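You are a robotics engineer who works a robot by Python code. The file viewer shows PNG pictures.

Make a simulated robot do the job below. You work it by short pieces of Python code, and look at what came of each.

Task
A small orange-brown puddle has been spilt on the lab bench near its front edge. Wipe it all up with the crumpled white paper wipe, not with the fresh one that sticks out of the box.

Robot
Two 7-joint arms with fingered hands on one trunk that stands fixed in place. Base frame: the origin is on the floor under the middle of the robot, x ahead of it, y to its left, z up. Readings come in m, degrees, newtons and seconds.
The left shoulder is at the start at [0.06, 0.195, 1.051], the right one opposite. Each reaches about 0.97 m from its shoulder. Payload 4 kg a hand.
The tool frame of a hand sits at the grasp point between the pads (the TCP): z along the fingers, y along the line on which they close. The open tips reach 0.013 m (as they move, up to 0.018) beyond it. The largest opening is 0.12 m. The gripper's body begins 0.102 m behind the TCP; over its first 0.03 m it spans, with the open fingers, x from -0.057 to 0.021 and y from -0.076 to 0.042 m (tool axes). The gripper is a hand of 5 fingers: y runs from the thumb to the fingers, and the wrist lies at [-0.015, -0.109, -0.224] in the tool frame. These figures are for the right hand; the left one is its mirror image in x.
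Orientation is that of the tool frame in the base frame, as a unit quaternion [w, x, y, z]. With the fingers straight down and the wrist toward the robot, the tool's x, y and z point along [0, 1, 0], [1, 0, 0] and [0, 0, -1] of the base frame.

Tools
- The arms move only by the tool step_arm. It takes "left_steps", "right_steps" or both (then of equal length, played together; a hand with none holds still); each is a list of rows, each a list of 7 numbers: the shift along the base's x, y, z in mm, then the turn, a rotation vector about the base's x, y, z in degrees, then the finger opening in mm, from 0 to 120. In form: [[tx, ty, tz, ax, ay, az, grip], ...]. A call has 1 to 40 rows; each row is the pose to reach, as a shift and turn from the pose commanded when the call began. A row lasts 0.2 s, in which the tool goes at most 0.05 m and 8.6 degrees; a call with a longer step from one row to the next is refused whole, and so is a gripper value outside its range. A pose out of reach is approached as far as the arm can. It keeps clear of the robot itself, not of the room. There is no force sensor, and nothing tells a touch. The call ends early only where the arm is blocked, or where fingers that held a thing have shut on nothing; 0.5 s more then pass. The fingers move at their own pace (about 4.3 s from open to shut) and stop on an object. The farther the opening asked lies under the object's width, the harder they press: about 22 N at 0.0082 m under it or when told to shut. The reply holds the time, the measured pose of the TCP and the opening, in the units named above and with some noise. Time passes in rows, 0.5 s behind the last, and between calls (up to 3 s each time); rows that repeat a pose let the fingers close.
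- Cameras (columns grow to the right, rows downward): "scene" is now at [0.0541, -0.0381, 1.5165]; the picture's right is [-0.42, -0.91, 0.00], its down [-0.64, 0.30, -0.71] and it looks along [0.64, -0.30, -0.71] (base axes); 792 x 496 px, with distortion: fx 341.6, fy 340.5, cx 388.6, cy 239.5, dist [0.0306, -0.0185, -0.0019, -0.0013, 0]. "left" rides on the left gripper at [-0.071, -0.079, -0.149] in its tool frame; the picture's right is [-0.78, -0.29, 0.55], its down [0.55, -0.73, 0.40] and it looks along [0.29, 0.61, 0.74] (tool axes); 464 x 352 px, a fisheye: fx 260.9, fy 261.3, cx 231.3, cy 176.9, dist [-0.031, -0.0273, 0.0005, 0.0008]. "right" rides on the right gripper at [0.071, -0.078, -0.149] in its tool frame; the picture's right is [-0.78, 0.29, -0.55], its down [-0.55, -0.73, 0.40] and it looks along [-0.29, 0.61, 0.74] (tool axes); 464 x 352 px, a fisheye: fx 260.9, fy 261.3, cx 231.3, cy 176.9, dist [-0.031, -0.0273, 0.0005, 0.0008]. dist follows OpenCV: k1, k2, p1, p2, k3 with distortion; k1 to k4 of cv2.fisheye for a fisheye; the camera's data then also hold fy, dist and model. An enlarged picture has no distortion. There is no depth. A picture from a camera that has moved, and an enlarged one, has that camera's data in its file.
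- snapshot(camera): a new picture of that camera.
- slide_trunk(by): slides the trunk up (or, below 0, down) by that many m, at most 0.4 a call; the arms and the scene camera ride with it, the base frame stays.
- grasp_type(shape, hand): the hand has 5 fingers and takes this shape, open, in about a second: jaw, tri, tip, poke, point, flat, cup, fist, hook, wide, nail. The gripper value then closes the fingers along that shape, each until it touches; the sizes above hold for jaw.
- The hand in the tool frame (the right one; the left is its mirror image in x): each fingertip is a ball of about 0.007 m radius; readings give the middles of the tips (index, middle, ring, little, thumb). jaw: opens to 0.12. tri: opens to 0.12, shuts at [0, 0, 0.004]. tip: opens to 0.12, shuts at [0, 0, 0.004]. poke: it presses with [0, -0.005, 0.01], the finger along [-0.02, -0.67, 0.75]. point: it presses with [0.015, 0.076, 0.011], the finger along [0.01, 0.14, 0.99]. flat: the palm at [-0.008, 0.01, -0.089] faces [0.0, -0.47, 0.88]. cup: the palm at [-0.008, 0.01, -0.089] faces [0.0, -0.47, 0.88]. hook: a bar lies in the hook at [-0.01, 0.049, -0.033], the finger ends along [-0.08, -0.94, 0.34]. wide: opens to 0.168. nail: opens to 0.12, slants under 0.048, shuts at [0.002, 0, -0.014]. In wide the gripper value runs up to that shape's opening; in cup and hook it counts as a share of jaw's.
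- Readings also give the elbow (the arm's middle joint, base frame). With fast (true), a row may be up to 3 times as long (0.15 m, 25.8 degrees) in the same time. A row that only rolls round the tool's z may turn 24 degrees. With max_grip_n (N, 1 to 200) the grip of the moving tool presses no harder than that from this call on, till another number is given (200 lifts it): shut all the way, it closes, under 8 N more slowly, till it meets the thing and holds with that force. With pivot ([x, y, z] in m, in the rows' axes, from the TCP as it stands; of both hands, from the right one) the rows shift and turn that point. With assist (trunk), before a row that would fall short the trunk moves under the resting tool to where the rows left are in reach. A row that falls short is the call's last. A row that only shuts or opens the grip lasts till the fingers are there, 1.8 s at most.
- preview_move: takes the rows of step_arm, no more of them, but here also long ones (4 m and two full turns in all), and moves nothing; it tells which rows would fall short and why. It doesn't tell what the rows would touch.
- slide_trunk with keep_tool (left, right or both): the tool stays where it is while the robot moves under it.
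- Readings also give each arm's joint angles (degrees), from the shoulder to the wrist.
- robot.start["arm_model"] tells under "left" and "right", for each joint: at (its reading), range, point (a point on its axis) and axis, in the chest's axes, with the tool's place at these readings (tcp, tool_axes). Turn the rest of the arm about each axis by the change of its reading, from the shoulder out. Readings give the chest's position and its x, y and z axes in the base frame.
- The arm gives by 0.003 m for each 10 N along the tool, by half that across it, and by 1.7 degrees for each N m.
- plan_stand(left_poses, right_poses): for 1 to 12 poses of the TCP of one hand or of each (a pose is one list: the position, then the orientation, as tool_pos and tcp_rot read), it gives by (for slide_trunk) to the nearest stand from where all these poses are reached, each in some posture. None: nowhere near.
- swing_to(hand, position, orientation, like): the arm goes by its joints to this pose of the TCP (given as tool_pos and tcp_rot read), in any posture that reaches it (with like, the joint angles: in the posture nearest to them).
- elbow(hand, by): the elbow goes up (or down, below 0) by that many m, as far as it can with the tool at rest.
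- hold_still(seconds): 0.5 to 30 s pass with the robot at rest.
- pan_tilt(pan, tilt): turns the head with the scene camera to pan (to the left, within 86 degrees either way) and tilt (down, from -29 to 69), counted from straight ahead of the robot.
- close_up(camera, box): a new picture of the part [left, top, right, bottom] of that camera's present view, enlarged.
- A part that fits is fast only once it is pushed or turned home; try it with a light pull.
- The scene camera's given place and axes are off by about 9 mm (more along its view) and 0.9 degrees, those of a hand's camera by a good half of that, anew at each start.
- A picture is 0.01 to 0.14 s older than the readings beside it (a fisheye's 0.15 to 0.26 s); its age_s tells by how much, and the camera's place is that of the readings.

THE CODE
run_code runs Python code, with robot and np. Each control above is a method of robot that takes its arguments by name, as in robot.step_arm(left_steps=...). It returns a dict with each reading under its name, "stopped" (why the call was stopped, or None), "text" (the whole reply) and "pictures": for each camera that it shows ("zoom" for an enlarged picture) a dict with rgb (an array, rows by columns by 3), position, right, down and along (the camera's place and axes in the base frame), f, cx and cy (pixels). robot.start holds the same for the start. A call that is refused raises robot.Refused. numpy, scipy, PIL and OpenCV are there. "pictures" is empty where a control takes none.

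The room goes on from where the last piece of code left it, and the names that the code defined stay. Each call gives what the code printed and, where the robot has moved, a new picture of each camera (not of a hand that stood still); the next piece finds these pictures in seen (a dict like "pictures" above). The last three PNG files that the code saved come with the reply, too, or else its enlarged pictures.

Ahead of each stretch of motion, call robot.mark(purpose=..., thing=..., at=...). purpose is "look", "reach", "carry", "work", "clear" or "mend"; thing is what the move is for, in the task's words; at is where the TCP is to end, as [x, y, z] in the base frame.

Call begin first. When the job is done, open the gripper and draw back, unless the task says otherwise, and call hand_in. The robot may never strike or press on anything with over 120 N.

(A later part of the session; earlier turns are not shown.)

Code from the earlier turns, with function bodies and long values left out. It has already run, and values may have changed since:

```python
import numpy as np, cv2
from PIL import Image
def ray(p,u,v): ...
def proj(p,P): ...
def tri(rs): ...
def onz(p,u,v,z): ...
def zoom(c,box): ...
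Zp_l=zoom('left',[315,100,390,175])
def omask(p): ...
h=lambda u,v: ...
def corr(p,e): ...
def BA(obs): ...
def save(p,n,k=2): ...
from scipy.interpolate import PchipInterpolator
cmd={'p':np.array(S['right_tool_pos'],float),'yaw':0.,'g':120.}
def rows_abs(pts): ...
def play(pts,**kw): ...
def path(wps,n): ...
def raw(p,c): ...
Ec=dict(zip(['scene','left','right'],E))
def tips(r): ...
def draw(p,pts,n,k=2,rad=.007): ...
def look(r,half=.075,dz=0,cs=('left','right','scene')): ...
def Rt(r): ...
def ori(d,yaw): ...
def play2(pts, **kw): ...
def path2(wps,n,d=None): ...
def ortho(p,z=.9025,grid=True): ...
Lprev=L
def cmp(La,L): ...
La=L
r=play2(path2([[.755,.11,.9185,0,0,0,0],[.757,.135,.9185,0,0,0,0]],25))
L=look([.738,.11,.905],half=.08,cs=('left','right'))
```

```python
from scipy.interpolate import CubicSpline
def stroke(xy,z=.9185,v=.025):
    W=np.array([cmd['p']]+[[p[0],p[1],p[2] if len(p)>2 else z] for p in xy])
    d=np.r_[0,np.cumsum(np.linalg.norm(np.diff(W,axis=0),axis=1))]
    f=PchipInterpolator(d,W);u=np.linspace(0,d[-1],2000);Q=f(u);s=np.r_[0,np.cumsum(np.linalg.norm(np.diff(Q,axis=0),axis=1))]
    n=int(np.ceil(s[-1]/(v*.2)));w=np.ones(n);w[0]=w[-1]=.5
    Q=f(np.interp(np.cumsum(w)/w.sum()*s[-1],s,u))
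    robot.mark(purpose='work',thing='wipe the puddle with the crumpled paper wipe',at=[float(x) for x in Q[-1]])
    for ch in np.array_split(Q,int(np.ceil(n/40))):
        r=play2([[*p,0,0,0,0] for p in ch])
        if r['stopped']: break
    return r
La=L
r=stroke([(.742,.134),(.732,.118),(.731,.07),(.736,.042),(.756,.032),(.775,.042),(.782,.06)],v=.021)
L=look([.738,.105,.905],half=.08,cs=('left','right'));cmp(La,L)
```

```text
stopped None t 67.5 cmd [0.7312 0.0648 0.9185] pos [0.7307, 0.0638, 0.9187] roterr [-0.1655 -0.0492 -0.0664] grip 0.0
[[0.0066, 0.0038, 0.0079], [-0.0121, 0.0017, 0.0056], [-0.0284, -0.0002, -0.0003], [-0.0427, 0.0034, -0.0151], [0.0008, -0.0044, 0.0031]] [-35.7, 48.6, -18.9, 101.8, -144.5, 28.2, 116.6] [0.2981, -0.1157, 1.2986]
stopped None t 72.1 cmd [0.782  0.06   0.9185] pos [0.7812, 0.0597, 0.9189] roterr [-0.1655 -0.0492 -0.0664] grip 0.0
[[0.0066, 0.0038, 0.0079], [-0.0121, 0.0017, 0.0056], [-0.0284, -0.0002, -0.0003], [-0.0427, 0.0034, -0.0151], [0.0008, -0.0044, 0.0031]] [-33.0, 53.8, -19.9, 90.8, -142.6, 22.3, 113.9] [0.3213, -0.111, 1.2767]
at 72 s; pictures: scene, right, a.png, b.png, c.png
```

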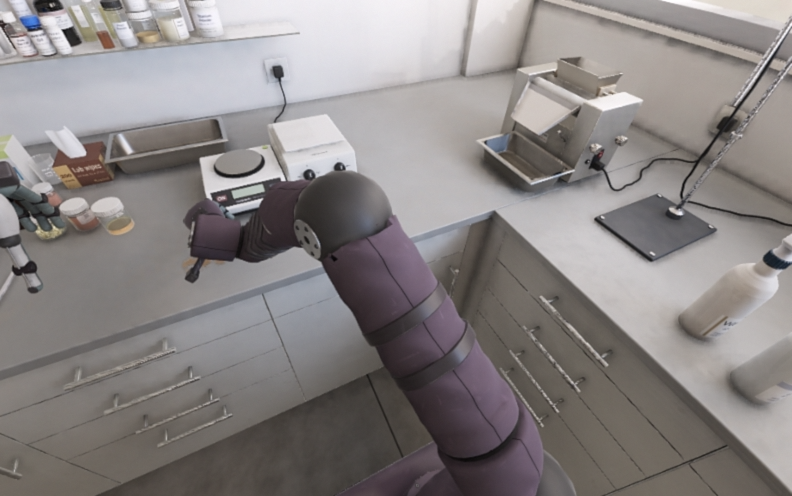

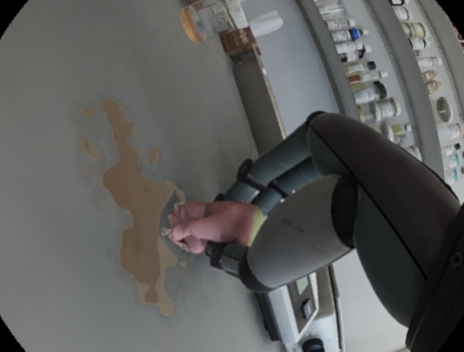

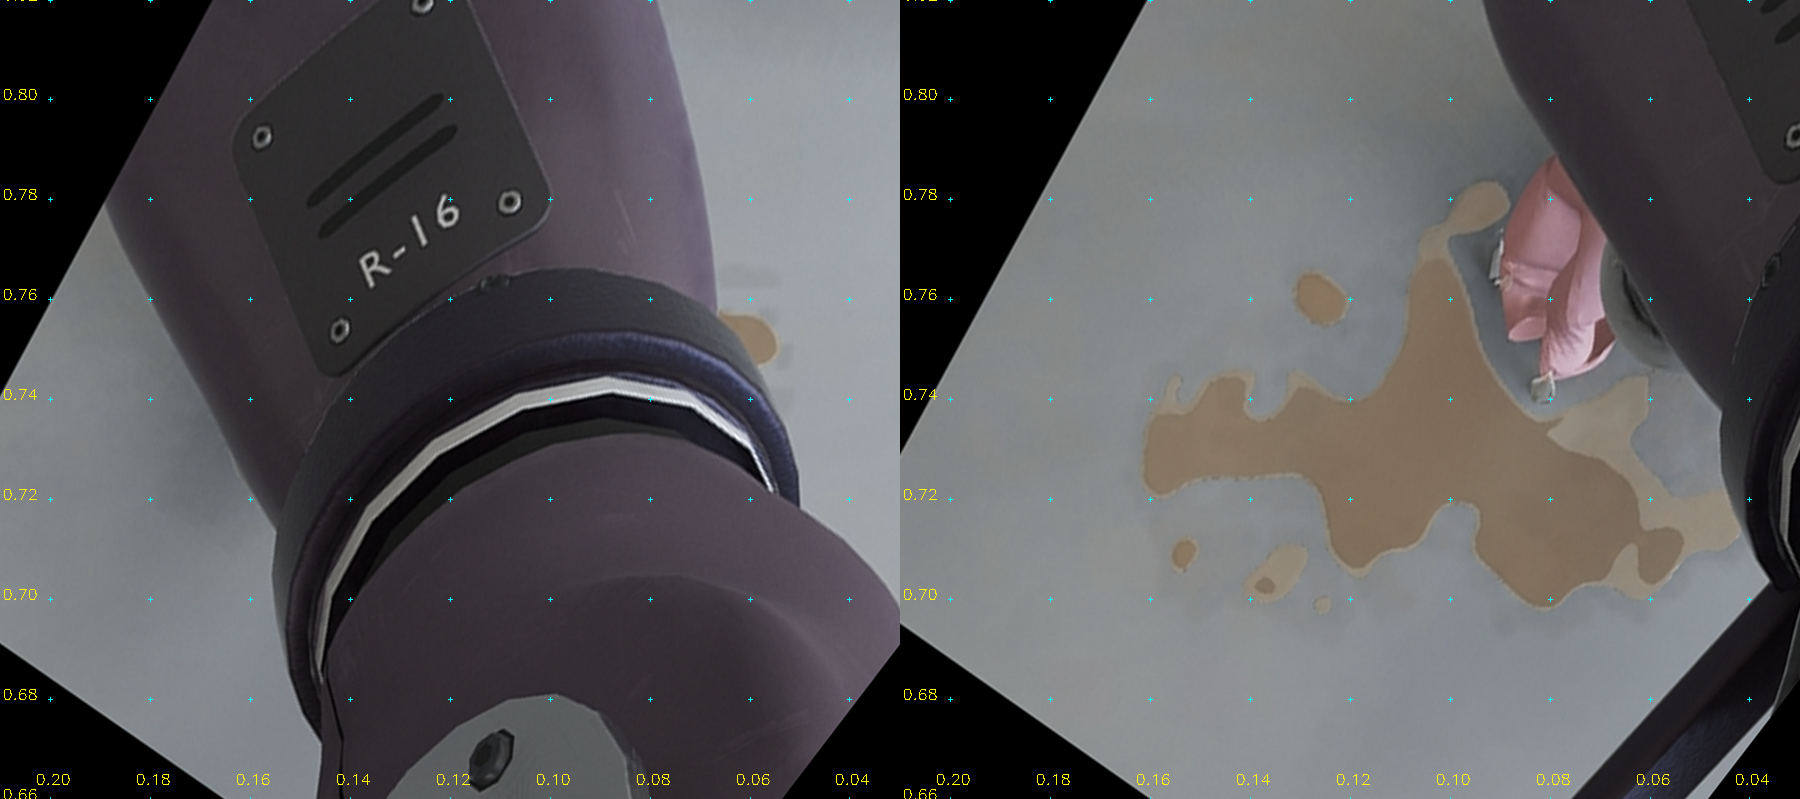

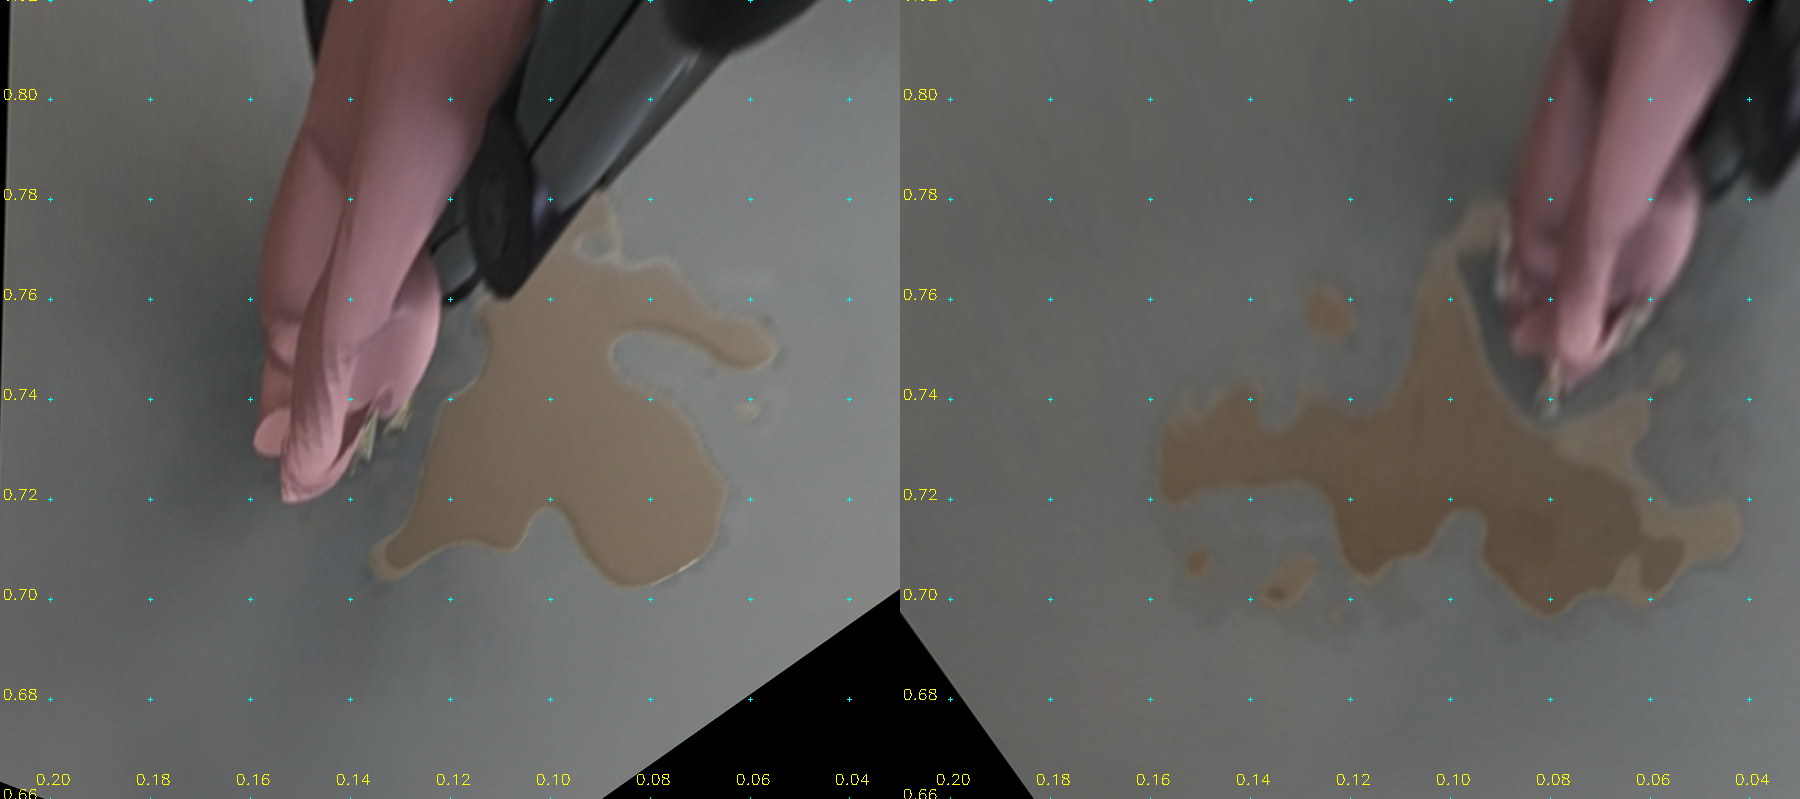

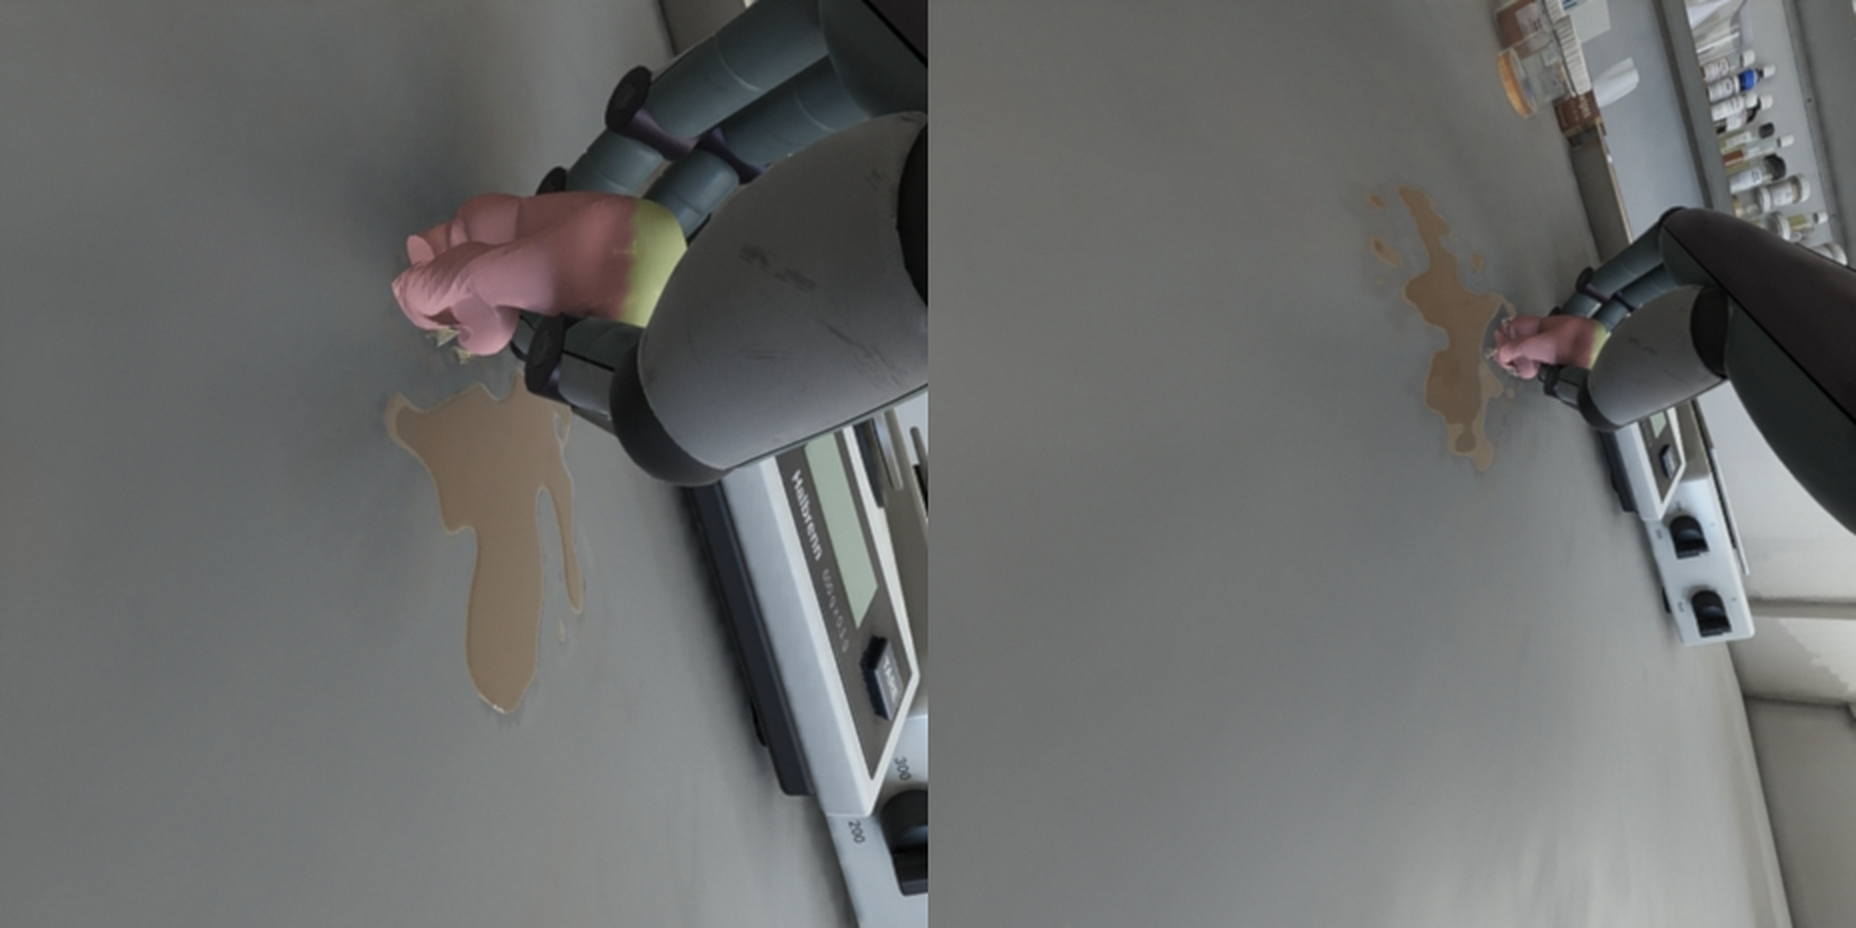

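```python
A=corr(zoom('right',[150,180,270,275]),Ec['right']);draw(A,tips(r),'a')
p=corr(robot.snapshot(camera='left')['pictures']['left'],Ec['left']);u,v=proj(p,[.76,.075,.91])[0]
B=corr(zoom('left',[int(u-25),int(v-25),int(u+25),int(v+25)]),Ec['left']);draw(B,tips(r),'b')
Cc=corr(zoom('scene',[170,195,280,290]),Ec['scene']);save(Cc,'c')
```

```text
at 72 s; pictures: a.png, b.png, c.png
```

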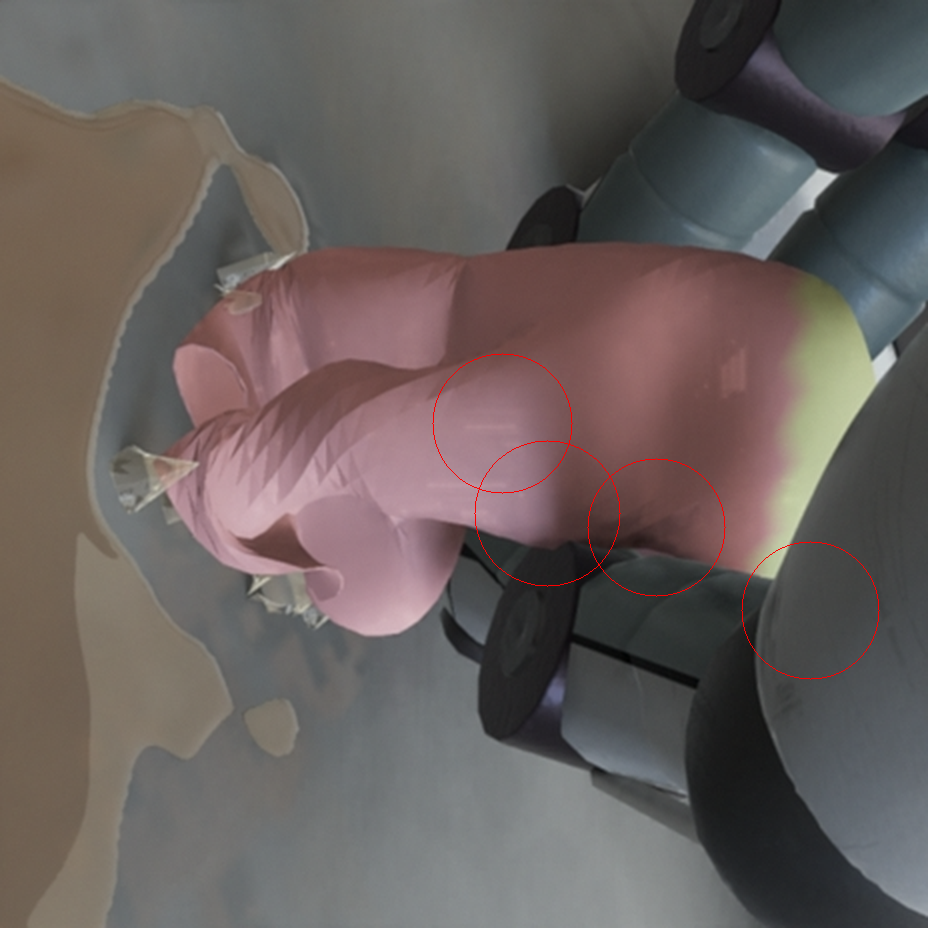

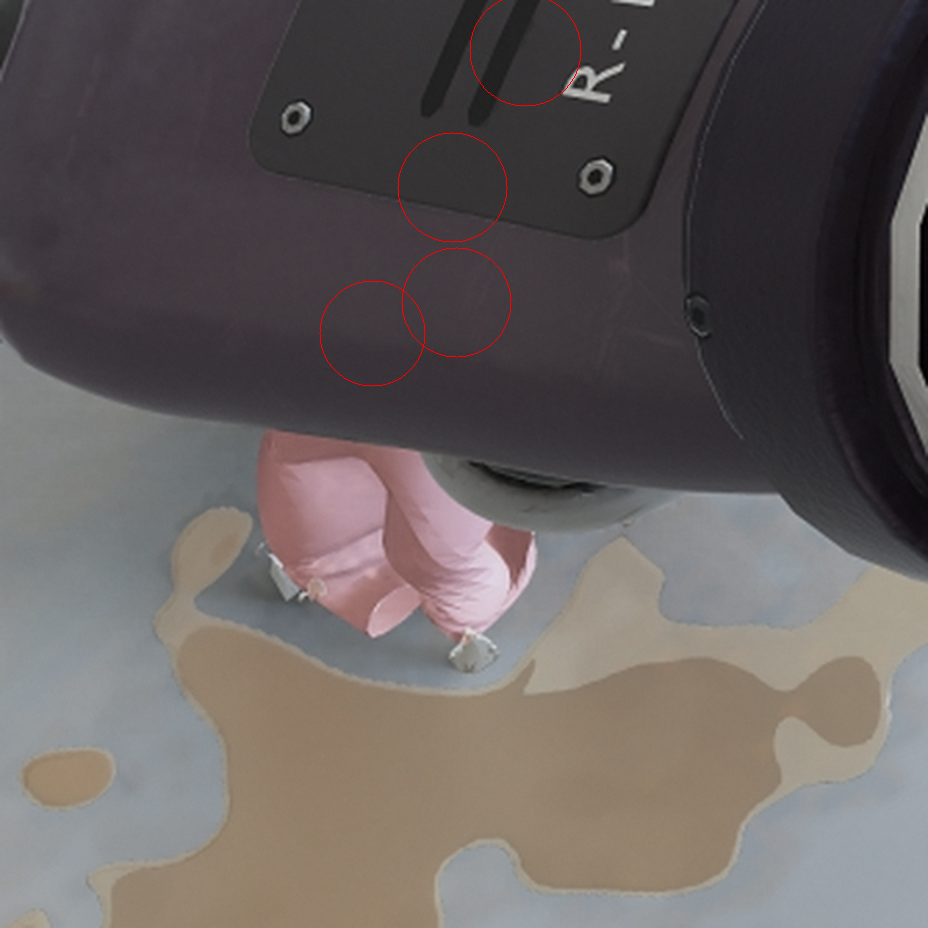

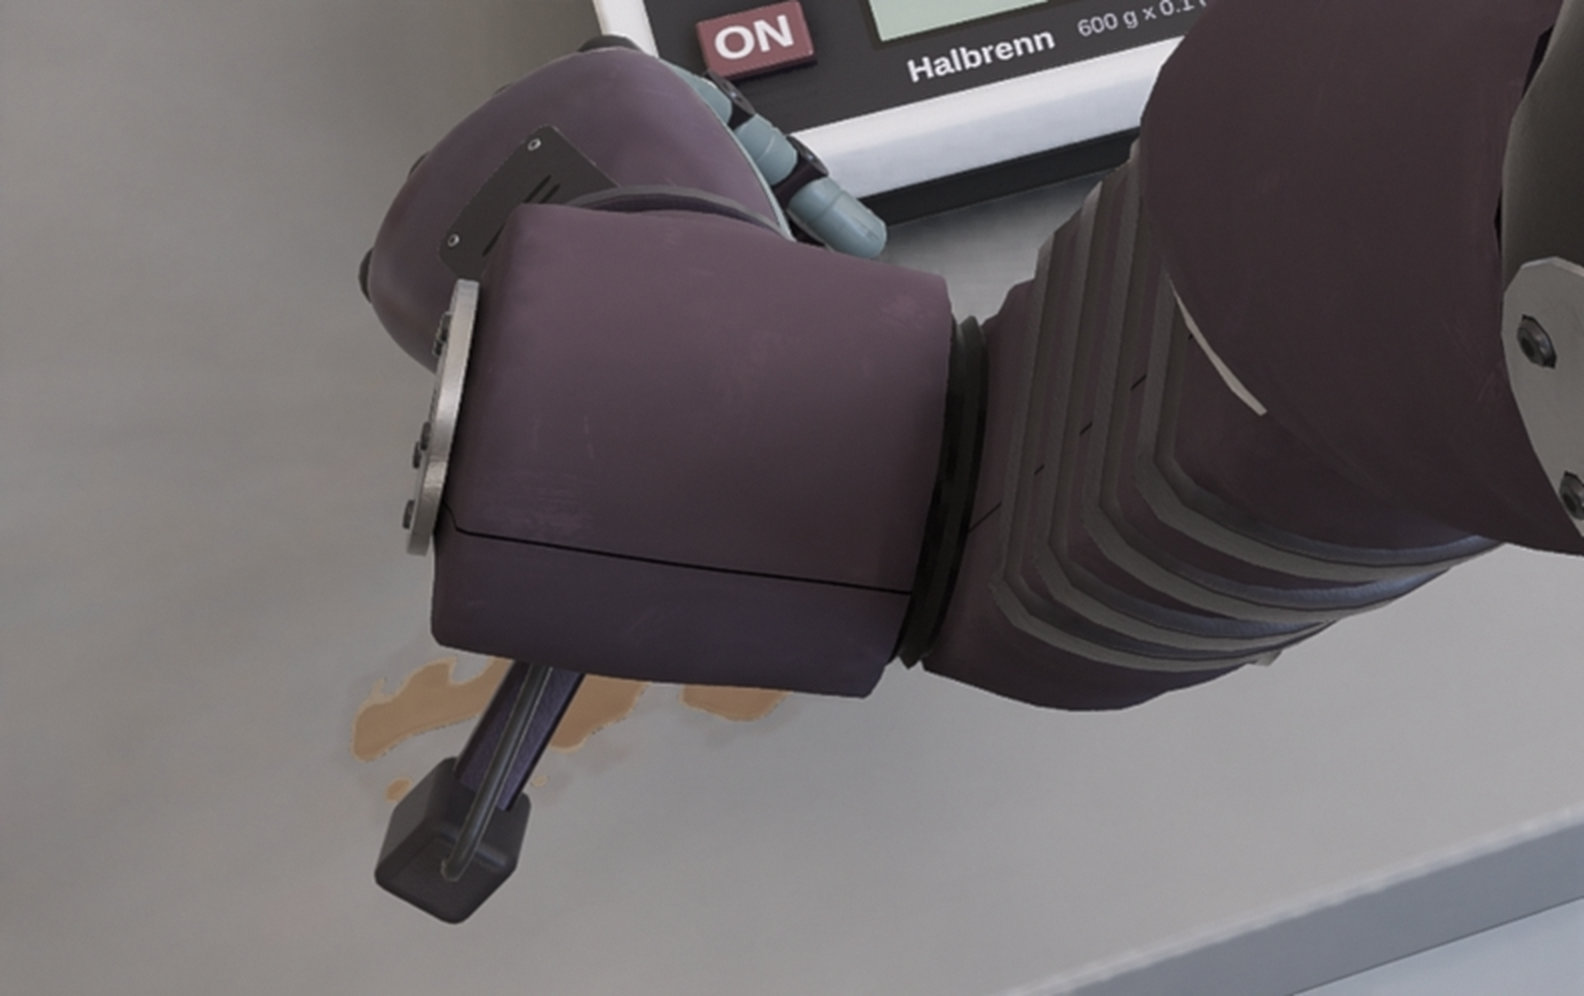

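```python
import os,glob,json
fs=sorted(glob.glob('*.png'));print(fs)
def tint(a):
    a=a.astype(float);lin=(a/255)**2.2
    rb=np.log(lin[...,0]+1e-4)-np.log(lin[...,2]+1e-4);gb=np.log(lin[...,1]+1e-4)-np.log(lin[...,2]+1e-4)
    bench=(abs(rb)<.3)&(a[...,1]>100)&(a[...,1]<190)
    b=np.median(lin[bench],0)
    m=(gb-np.log(b[1]/b[2])>.25)&(rb>gb+.15)
    m=cv2.erode(m.astype(np.uint8),np.ones((5,5)))>0
    if m.sum()<50: return None
    return m.sum(),np.median(lin[m],0)/b,np.percentile(rb[m]-np.log(b[0]/b[2]),[10,50,90,99])
for f in fs:
    if 'zoom' not in f: continue
    im=Image.open(f)
    if im.size!=(464,464): continue
    info=im.info
    s=str(info)
    if '0.50' in s[:60] or True:
        t=tint(np.array(im.convert('RGB')))
        if t: print(f,s[:70],*t)
```

```text
['a.png', 'b.png', 'c.png']
at 72 s; pictures: none, as the robot has not moved
```

```python
for n,p in (('t0',corr(Zp_l,Ec['left'])),('t24',Lprev['left']),('t72',L['left'])):
    a=ortho(p,.902,False);t=tint(a);print(n,t[0]/25,'mm2',t[1:])
for n,p in (('t24',Lprev['right']),('t63',La['right']),('t72',L['right'])):
    a=ortho(p,.90,False);t=tint(a);print(n,t[0]/25,'mm2',t[1:])
ims=[]
for p in (corr(Zp_l,Ec['left']),Lprev['left'],L['left']):
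    a=cv2.GaussianBlur(ortho(p,.902,False).astype(np.float32),(0,0),2);rb=2.2*np.log((a[...,0]+1)/(a[...,2]+1))
    ims.append(cv2.applyColorMap(np.clip((rb+.25)/2*255,0,255).astype(np.uint8),cv2.COLORMAP_TURBO)[::2,::2,::-1])
save(np.hstack(ims),'a',1)
```

```text
t0 2255.96 mm2 (array([1.4112, 0.6867, 0.2754]), array([1.372 , 1.6152, 1.6647, 1.7131]))
t24 2553.04 mm2 (array([1.0358, 0.6859, 0.4311]), array([0.6656, 0.8789, 0.9871, 1.0407]))
t72 2889.48 mm2 (array([0.9041, 0.6294, 0.4098]), array([0.6972, 0.767 , 0.8391, 0.8712]))
t24 2110.56 mm2 (array([1.0633, 0.7173, 0.5016]), array([0.6249, 0.745 , 0.8491, 0.9288]))
t63 2109.84 mm2 (array([0.9643, 0.7082, 0.5153]), array([0.5579, 0.6147, 0.6646, 0.7073]))
t72 2754.88 mm2 (array([0.8385, 0.5805, 0.4055]), array([0.6091, 0.7526, 0.8568, 0.9389]))
at 72 s; pictures: a.png
```

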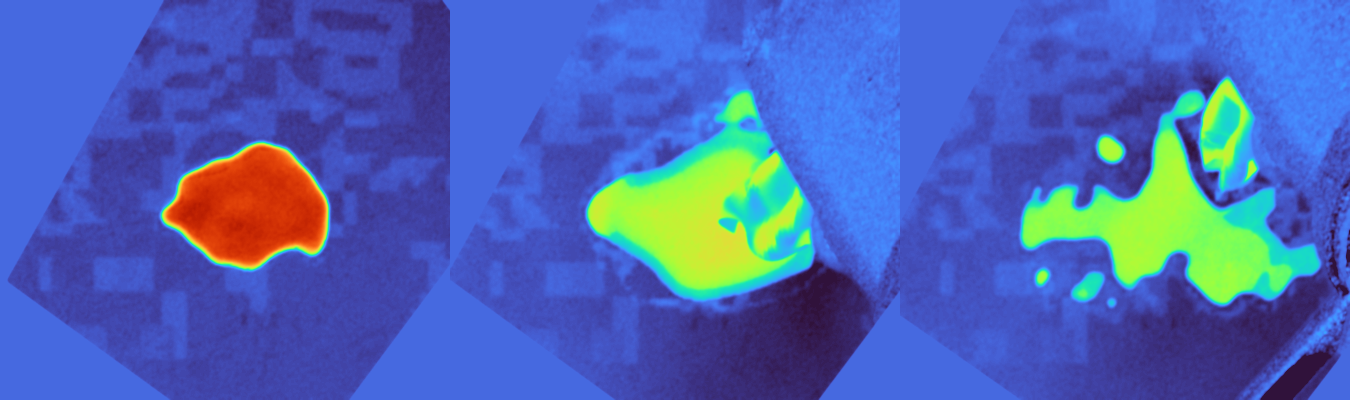

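```python
Ru=ori((0,0,1),18);rv=(Ru*cmd['R'].inv()).as_rotvec(degrees=True)
robot.mark(purpose='work',thing='turn the dry end of the paper wipe to the puddle',at=[.738,.112,.93])
r=play2(path2([[.77,.074,.93,*(rv*.25),0],[.738,.112,.932,*rv,0]],11))
La=L
L=look(r,half=.075,dz=-.01)
```

```text
stopped None t 74.9 cmd [0.738 0.112 0.932] pos [0.7354, 0.1121, 0.932] roterr [-0.0927  0.0674  0.2318] grip 0.0
[[0.0066, 0.0038, 0.0079], [-0.0121, 0.0017, 0.0056], [-0.0284, -0.0002, -0.0003], [-0.0427, 0.0034, -0.0151], [0.0008, -0.0044, 0.0031]] [-55.8, 71.2, -66.2, 76.9, -111.3, -37.2, 140.1] [0.2771, 0.0154, 1.2319]
at 75 s; pictures: scene, right, a.png, b.png, c.png
```

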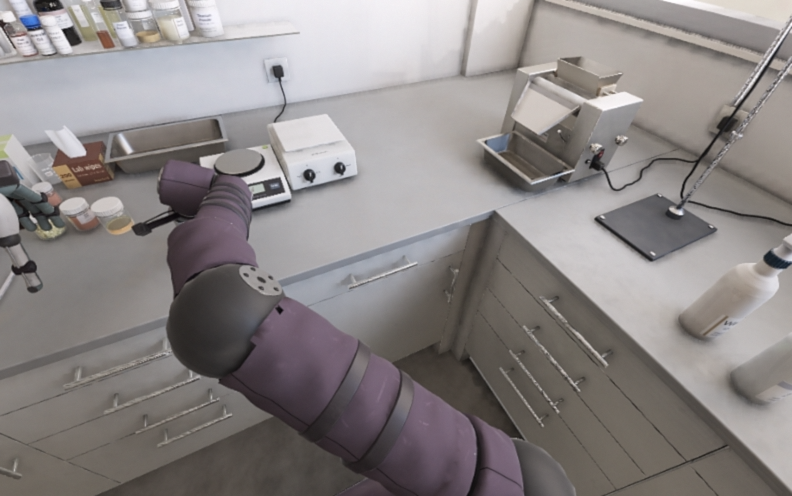

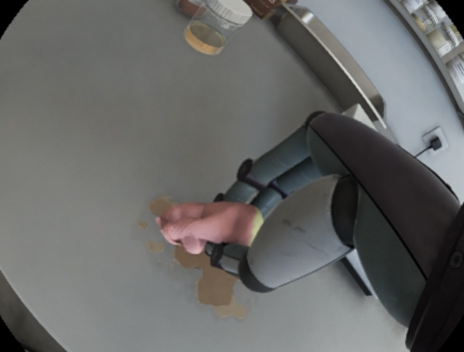

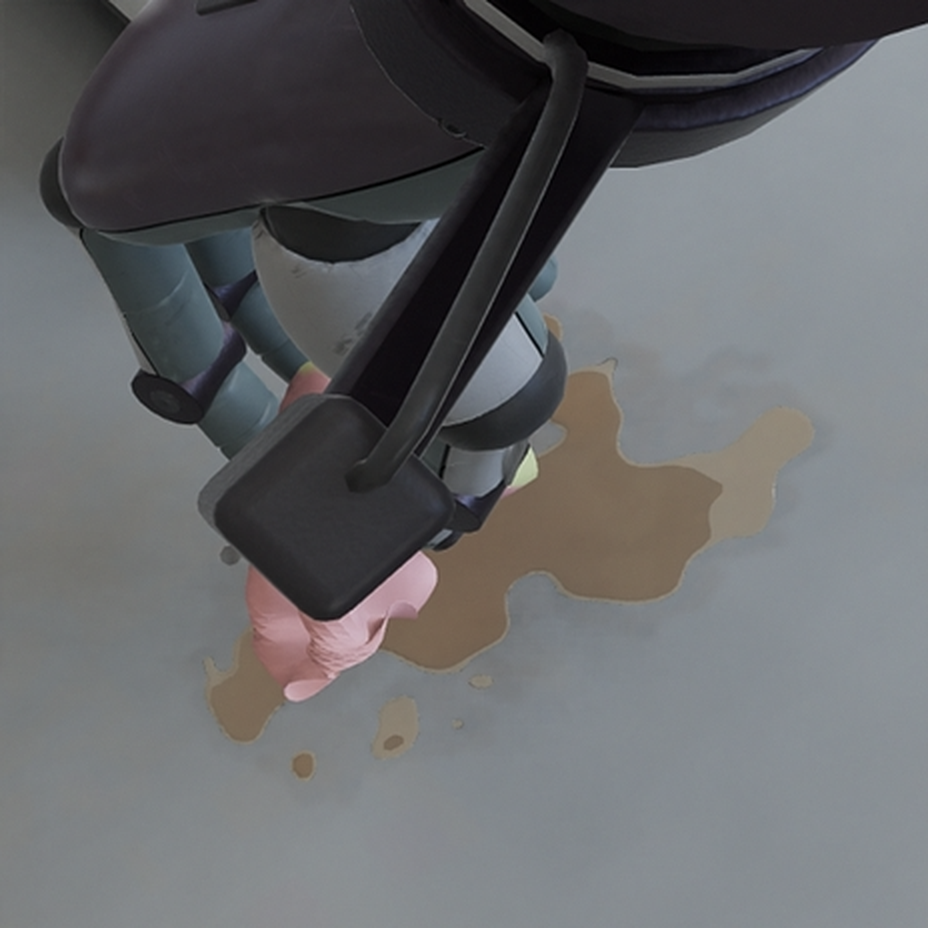

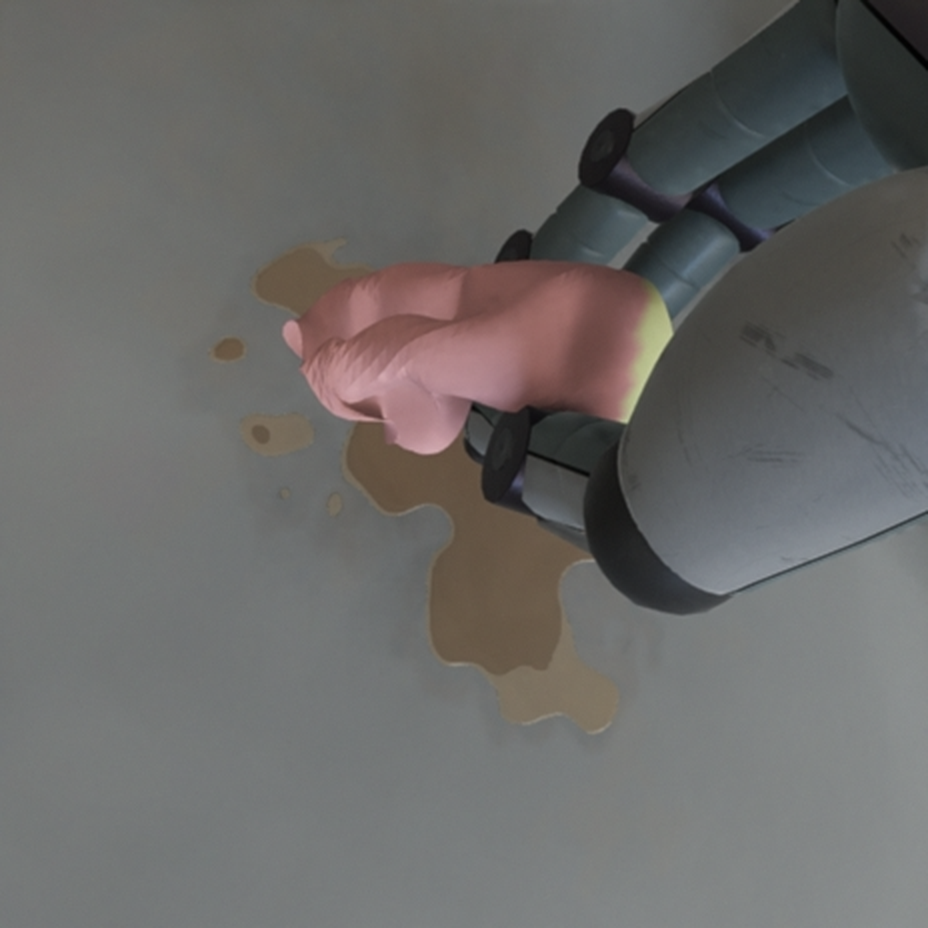

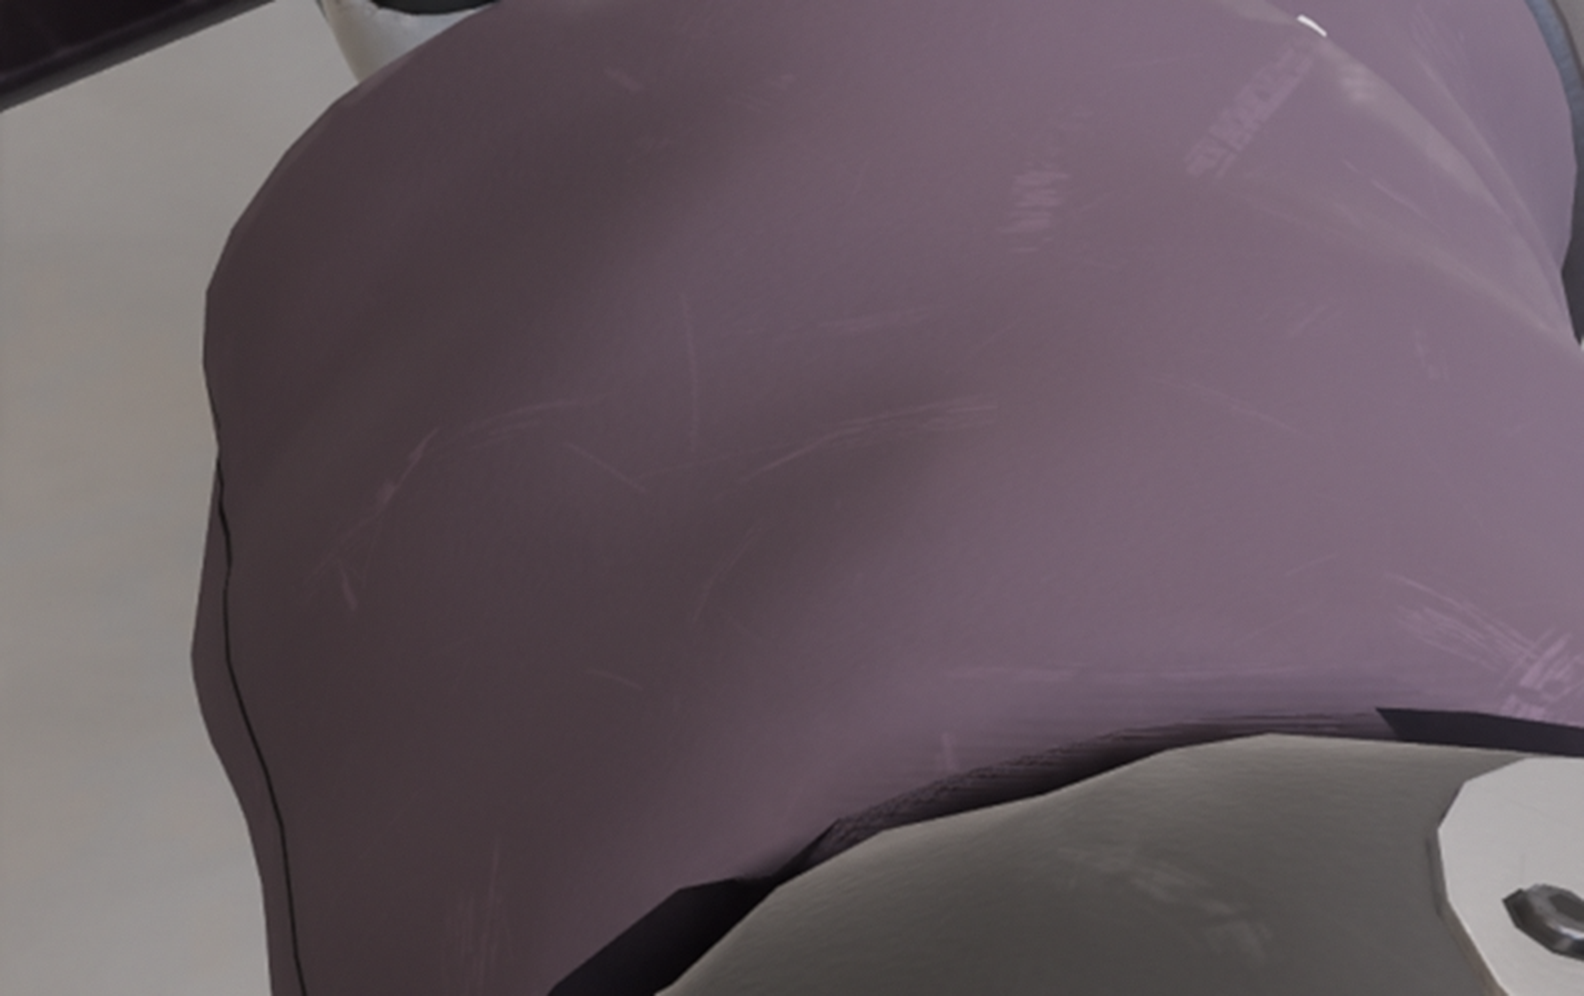

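```python
robot.mark(purpose='mend',thing='grip the crumpled paper wipe higher up',at=[.735,.113,.934])
pts=path2([[.738,.109,.9185,0,0,0,0]],4)+[[.738,.109,.9185,0,0,0,8],[.738,.109,.921,0,0,0,16],[.738,.109,.921,0,0,0,36]]
pts+=[[.738-.003*s,.109+.004*s,.921+.013*s,0,0,0,36] for s in (.15,.5,.85,1)]
print(robot.preview_move(right_steps=[list((np.array(t[:3])-cmd['p'])*1000)+list(t[3:]) for t in pts])['text'])
r=play2(pts)
L=look(r,half=.075,dz=-.01,cs=('left','right'));draw(L['right'],tips(r),'b')
```

```text
every row is in reach
right fingertips at the last pose, as now bent (base frame): [[0.735, 0.12, 0.927], [0.739, 0.101, 0.929], [0.741, 0.085, 0.934], [0.75, 0.072, 0.949], [0.729, 0.111, 0.931]]
stopped None t 78.2 cmd [0.735 0.113 0.934] pos [0.7338, 0.1124, 0.9356] roterr [-0.1347 -0.1855  0.2318] grip 0.0342
[[0.0064, 0.0248, 0.0048], [-0.0116, 0.0243, 0.0047], [-0.0275, 0.0246, -0.0001], [-0.0421, 0.0275, -0.0144], [0.0002, -0.0257, 0.0039]] [-56.3, 70.9, -66.4, 77.4, -111.3, -37.2, 140.0] [0.2747, 0.0128, 1.2393]
at 78 s; pictures: scene, right, a.png, b.png
```

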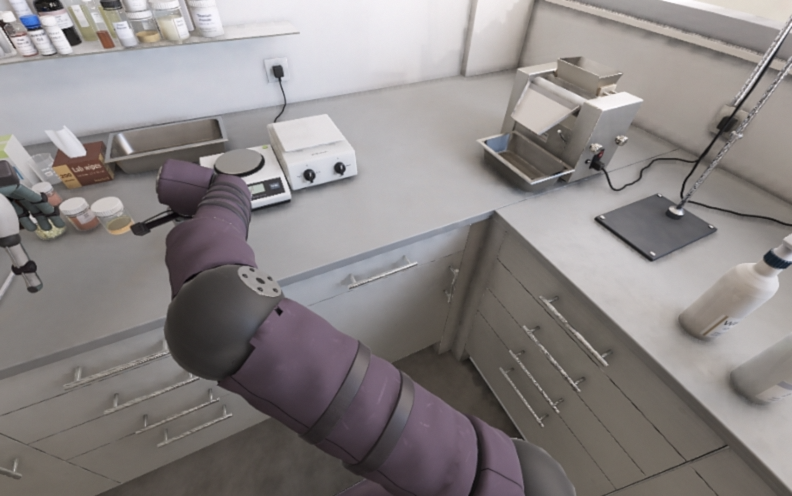

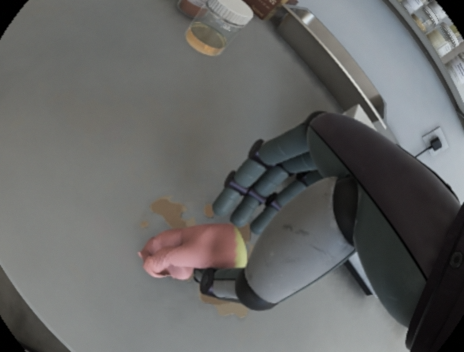

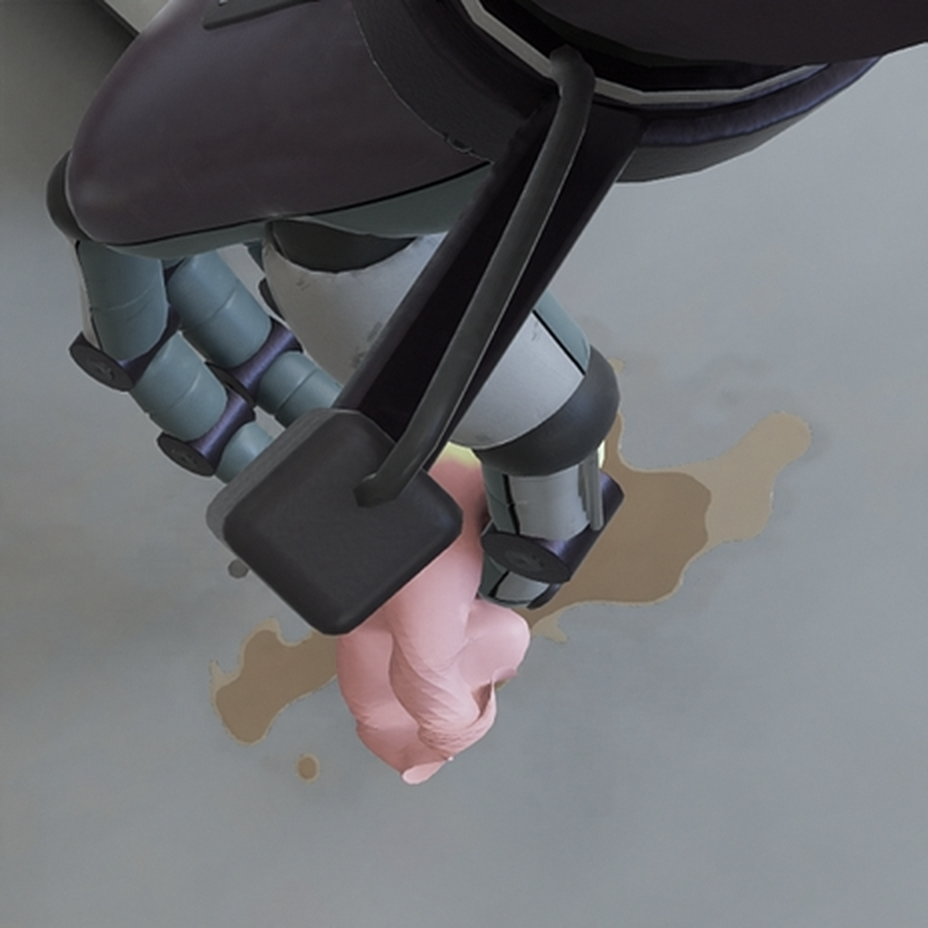

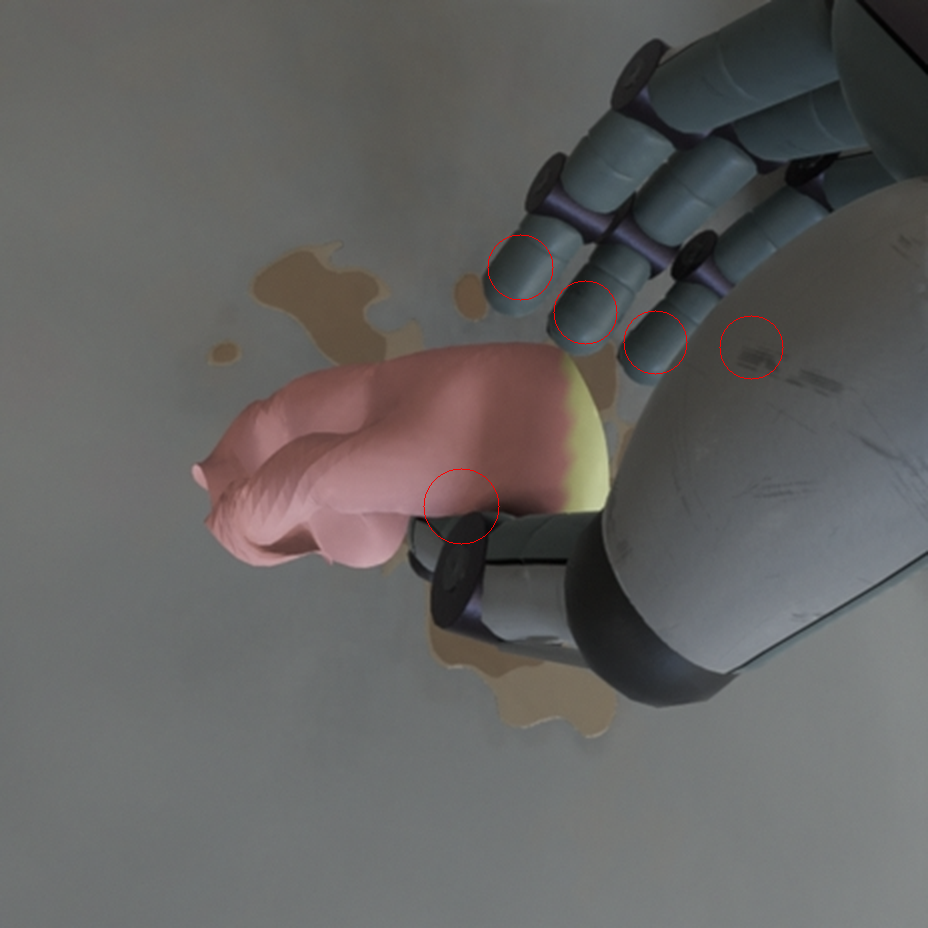

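```python
for n,o in dict(tip=[('left',(408,779)),('right',(195,470))],corner=[('left',(493,680)),('right',(331,563))],c2=[('left',(452,760)),('right',(206,522))],crease=[('left',(393,648)),('right',(358,432))],pg=[('left',(478,467)),('right',(568,500))],pg2=[('left',(440,456)),('right',(573,390))]).items():
    Pt,e=tri([ray(L[c],*h(*uv)) for c,uv in o]);print(n,Pt,'tool',Rt(r).inv().apply(Pt-r['right_tool_pos']),np.array(e))
```

```text
tip [0.6834 0.142  0.9232] tool [ 0.0439 -0.0386  0.0122] [0.0004 0.0004]
corner [0.6818 0.1211 0.944 ] tool [ 0.0245 -0.0467 -0.0086] [0.0021 0.0021]
c2 [0.6761 0.1358 0.9351] tool [ 0.0403 -0.0475  0.0003] [0.0002 0.0002]
crease [0.7023 0.1296 0.9364] tool [ 0.0262 -0.0245 -0.001 ] [0.0013 0.0013]
pg [0.697  0.1094 0.9822] tool [ 0.0086 -0.0358 -0.0467] [0.0002 0.0002]
pg2 [0.7444 0.0986 0.9257] tool [-0.0164  0.0057  0.0099] [0.0033 0.0033]
at 78 s; pictures: none, as the robot has not moved
```

```python
A=corr(zoom('right',[130,200,260,310]),Ec['right']);draw(A,tips(r),'a')
sn=robot.snapshot(camera='left');p=corr(sn['pictures']['left'],Ec['left']);u,v=proj(p,[.705,.11,.94])[0]
B=corr(zoom('left',[int(u-30),int(v-30),int(u+30),int(v+30)]),Ec['left']);draw(B,tips(r),'b')
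save(p,'c');print(sn['text'])
```

```text
taken
at 78 s; pictures: a.png, b.png, c.png
```

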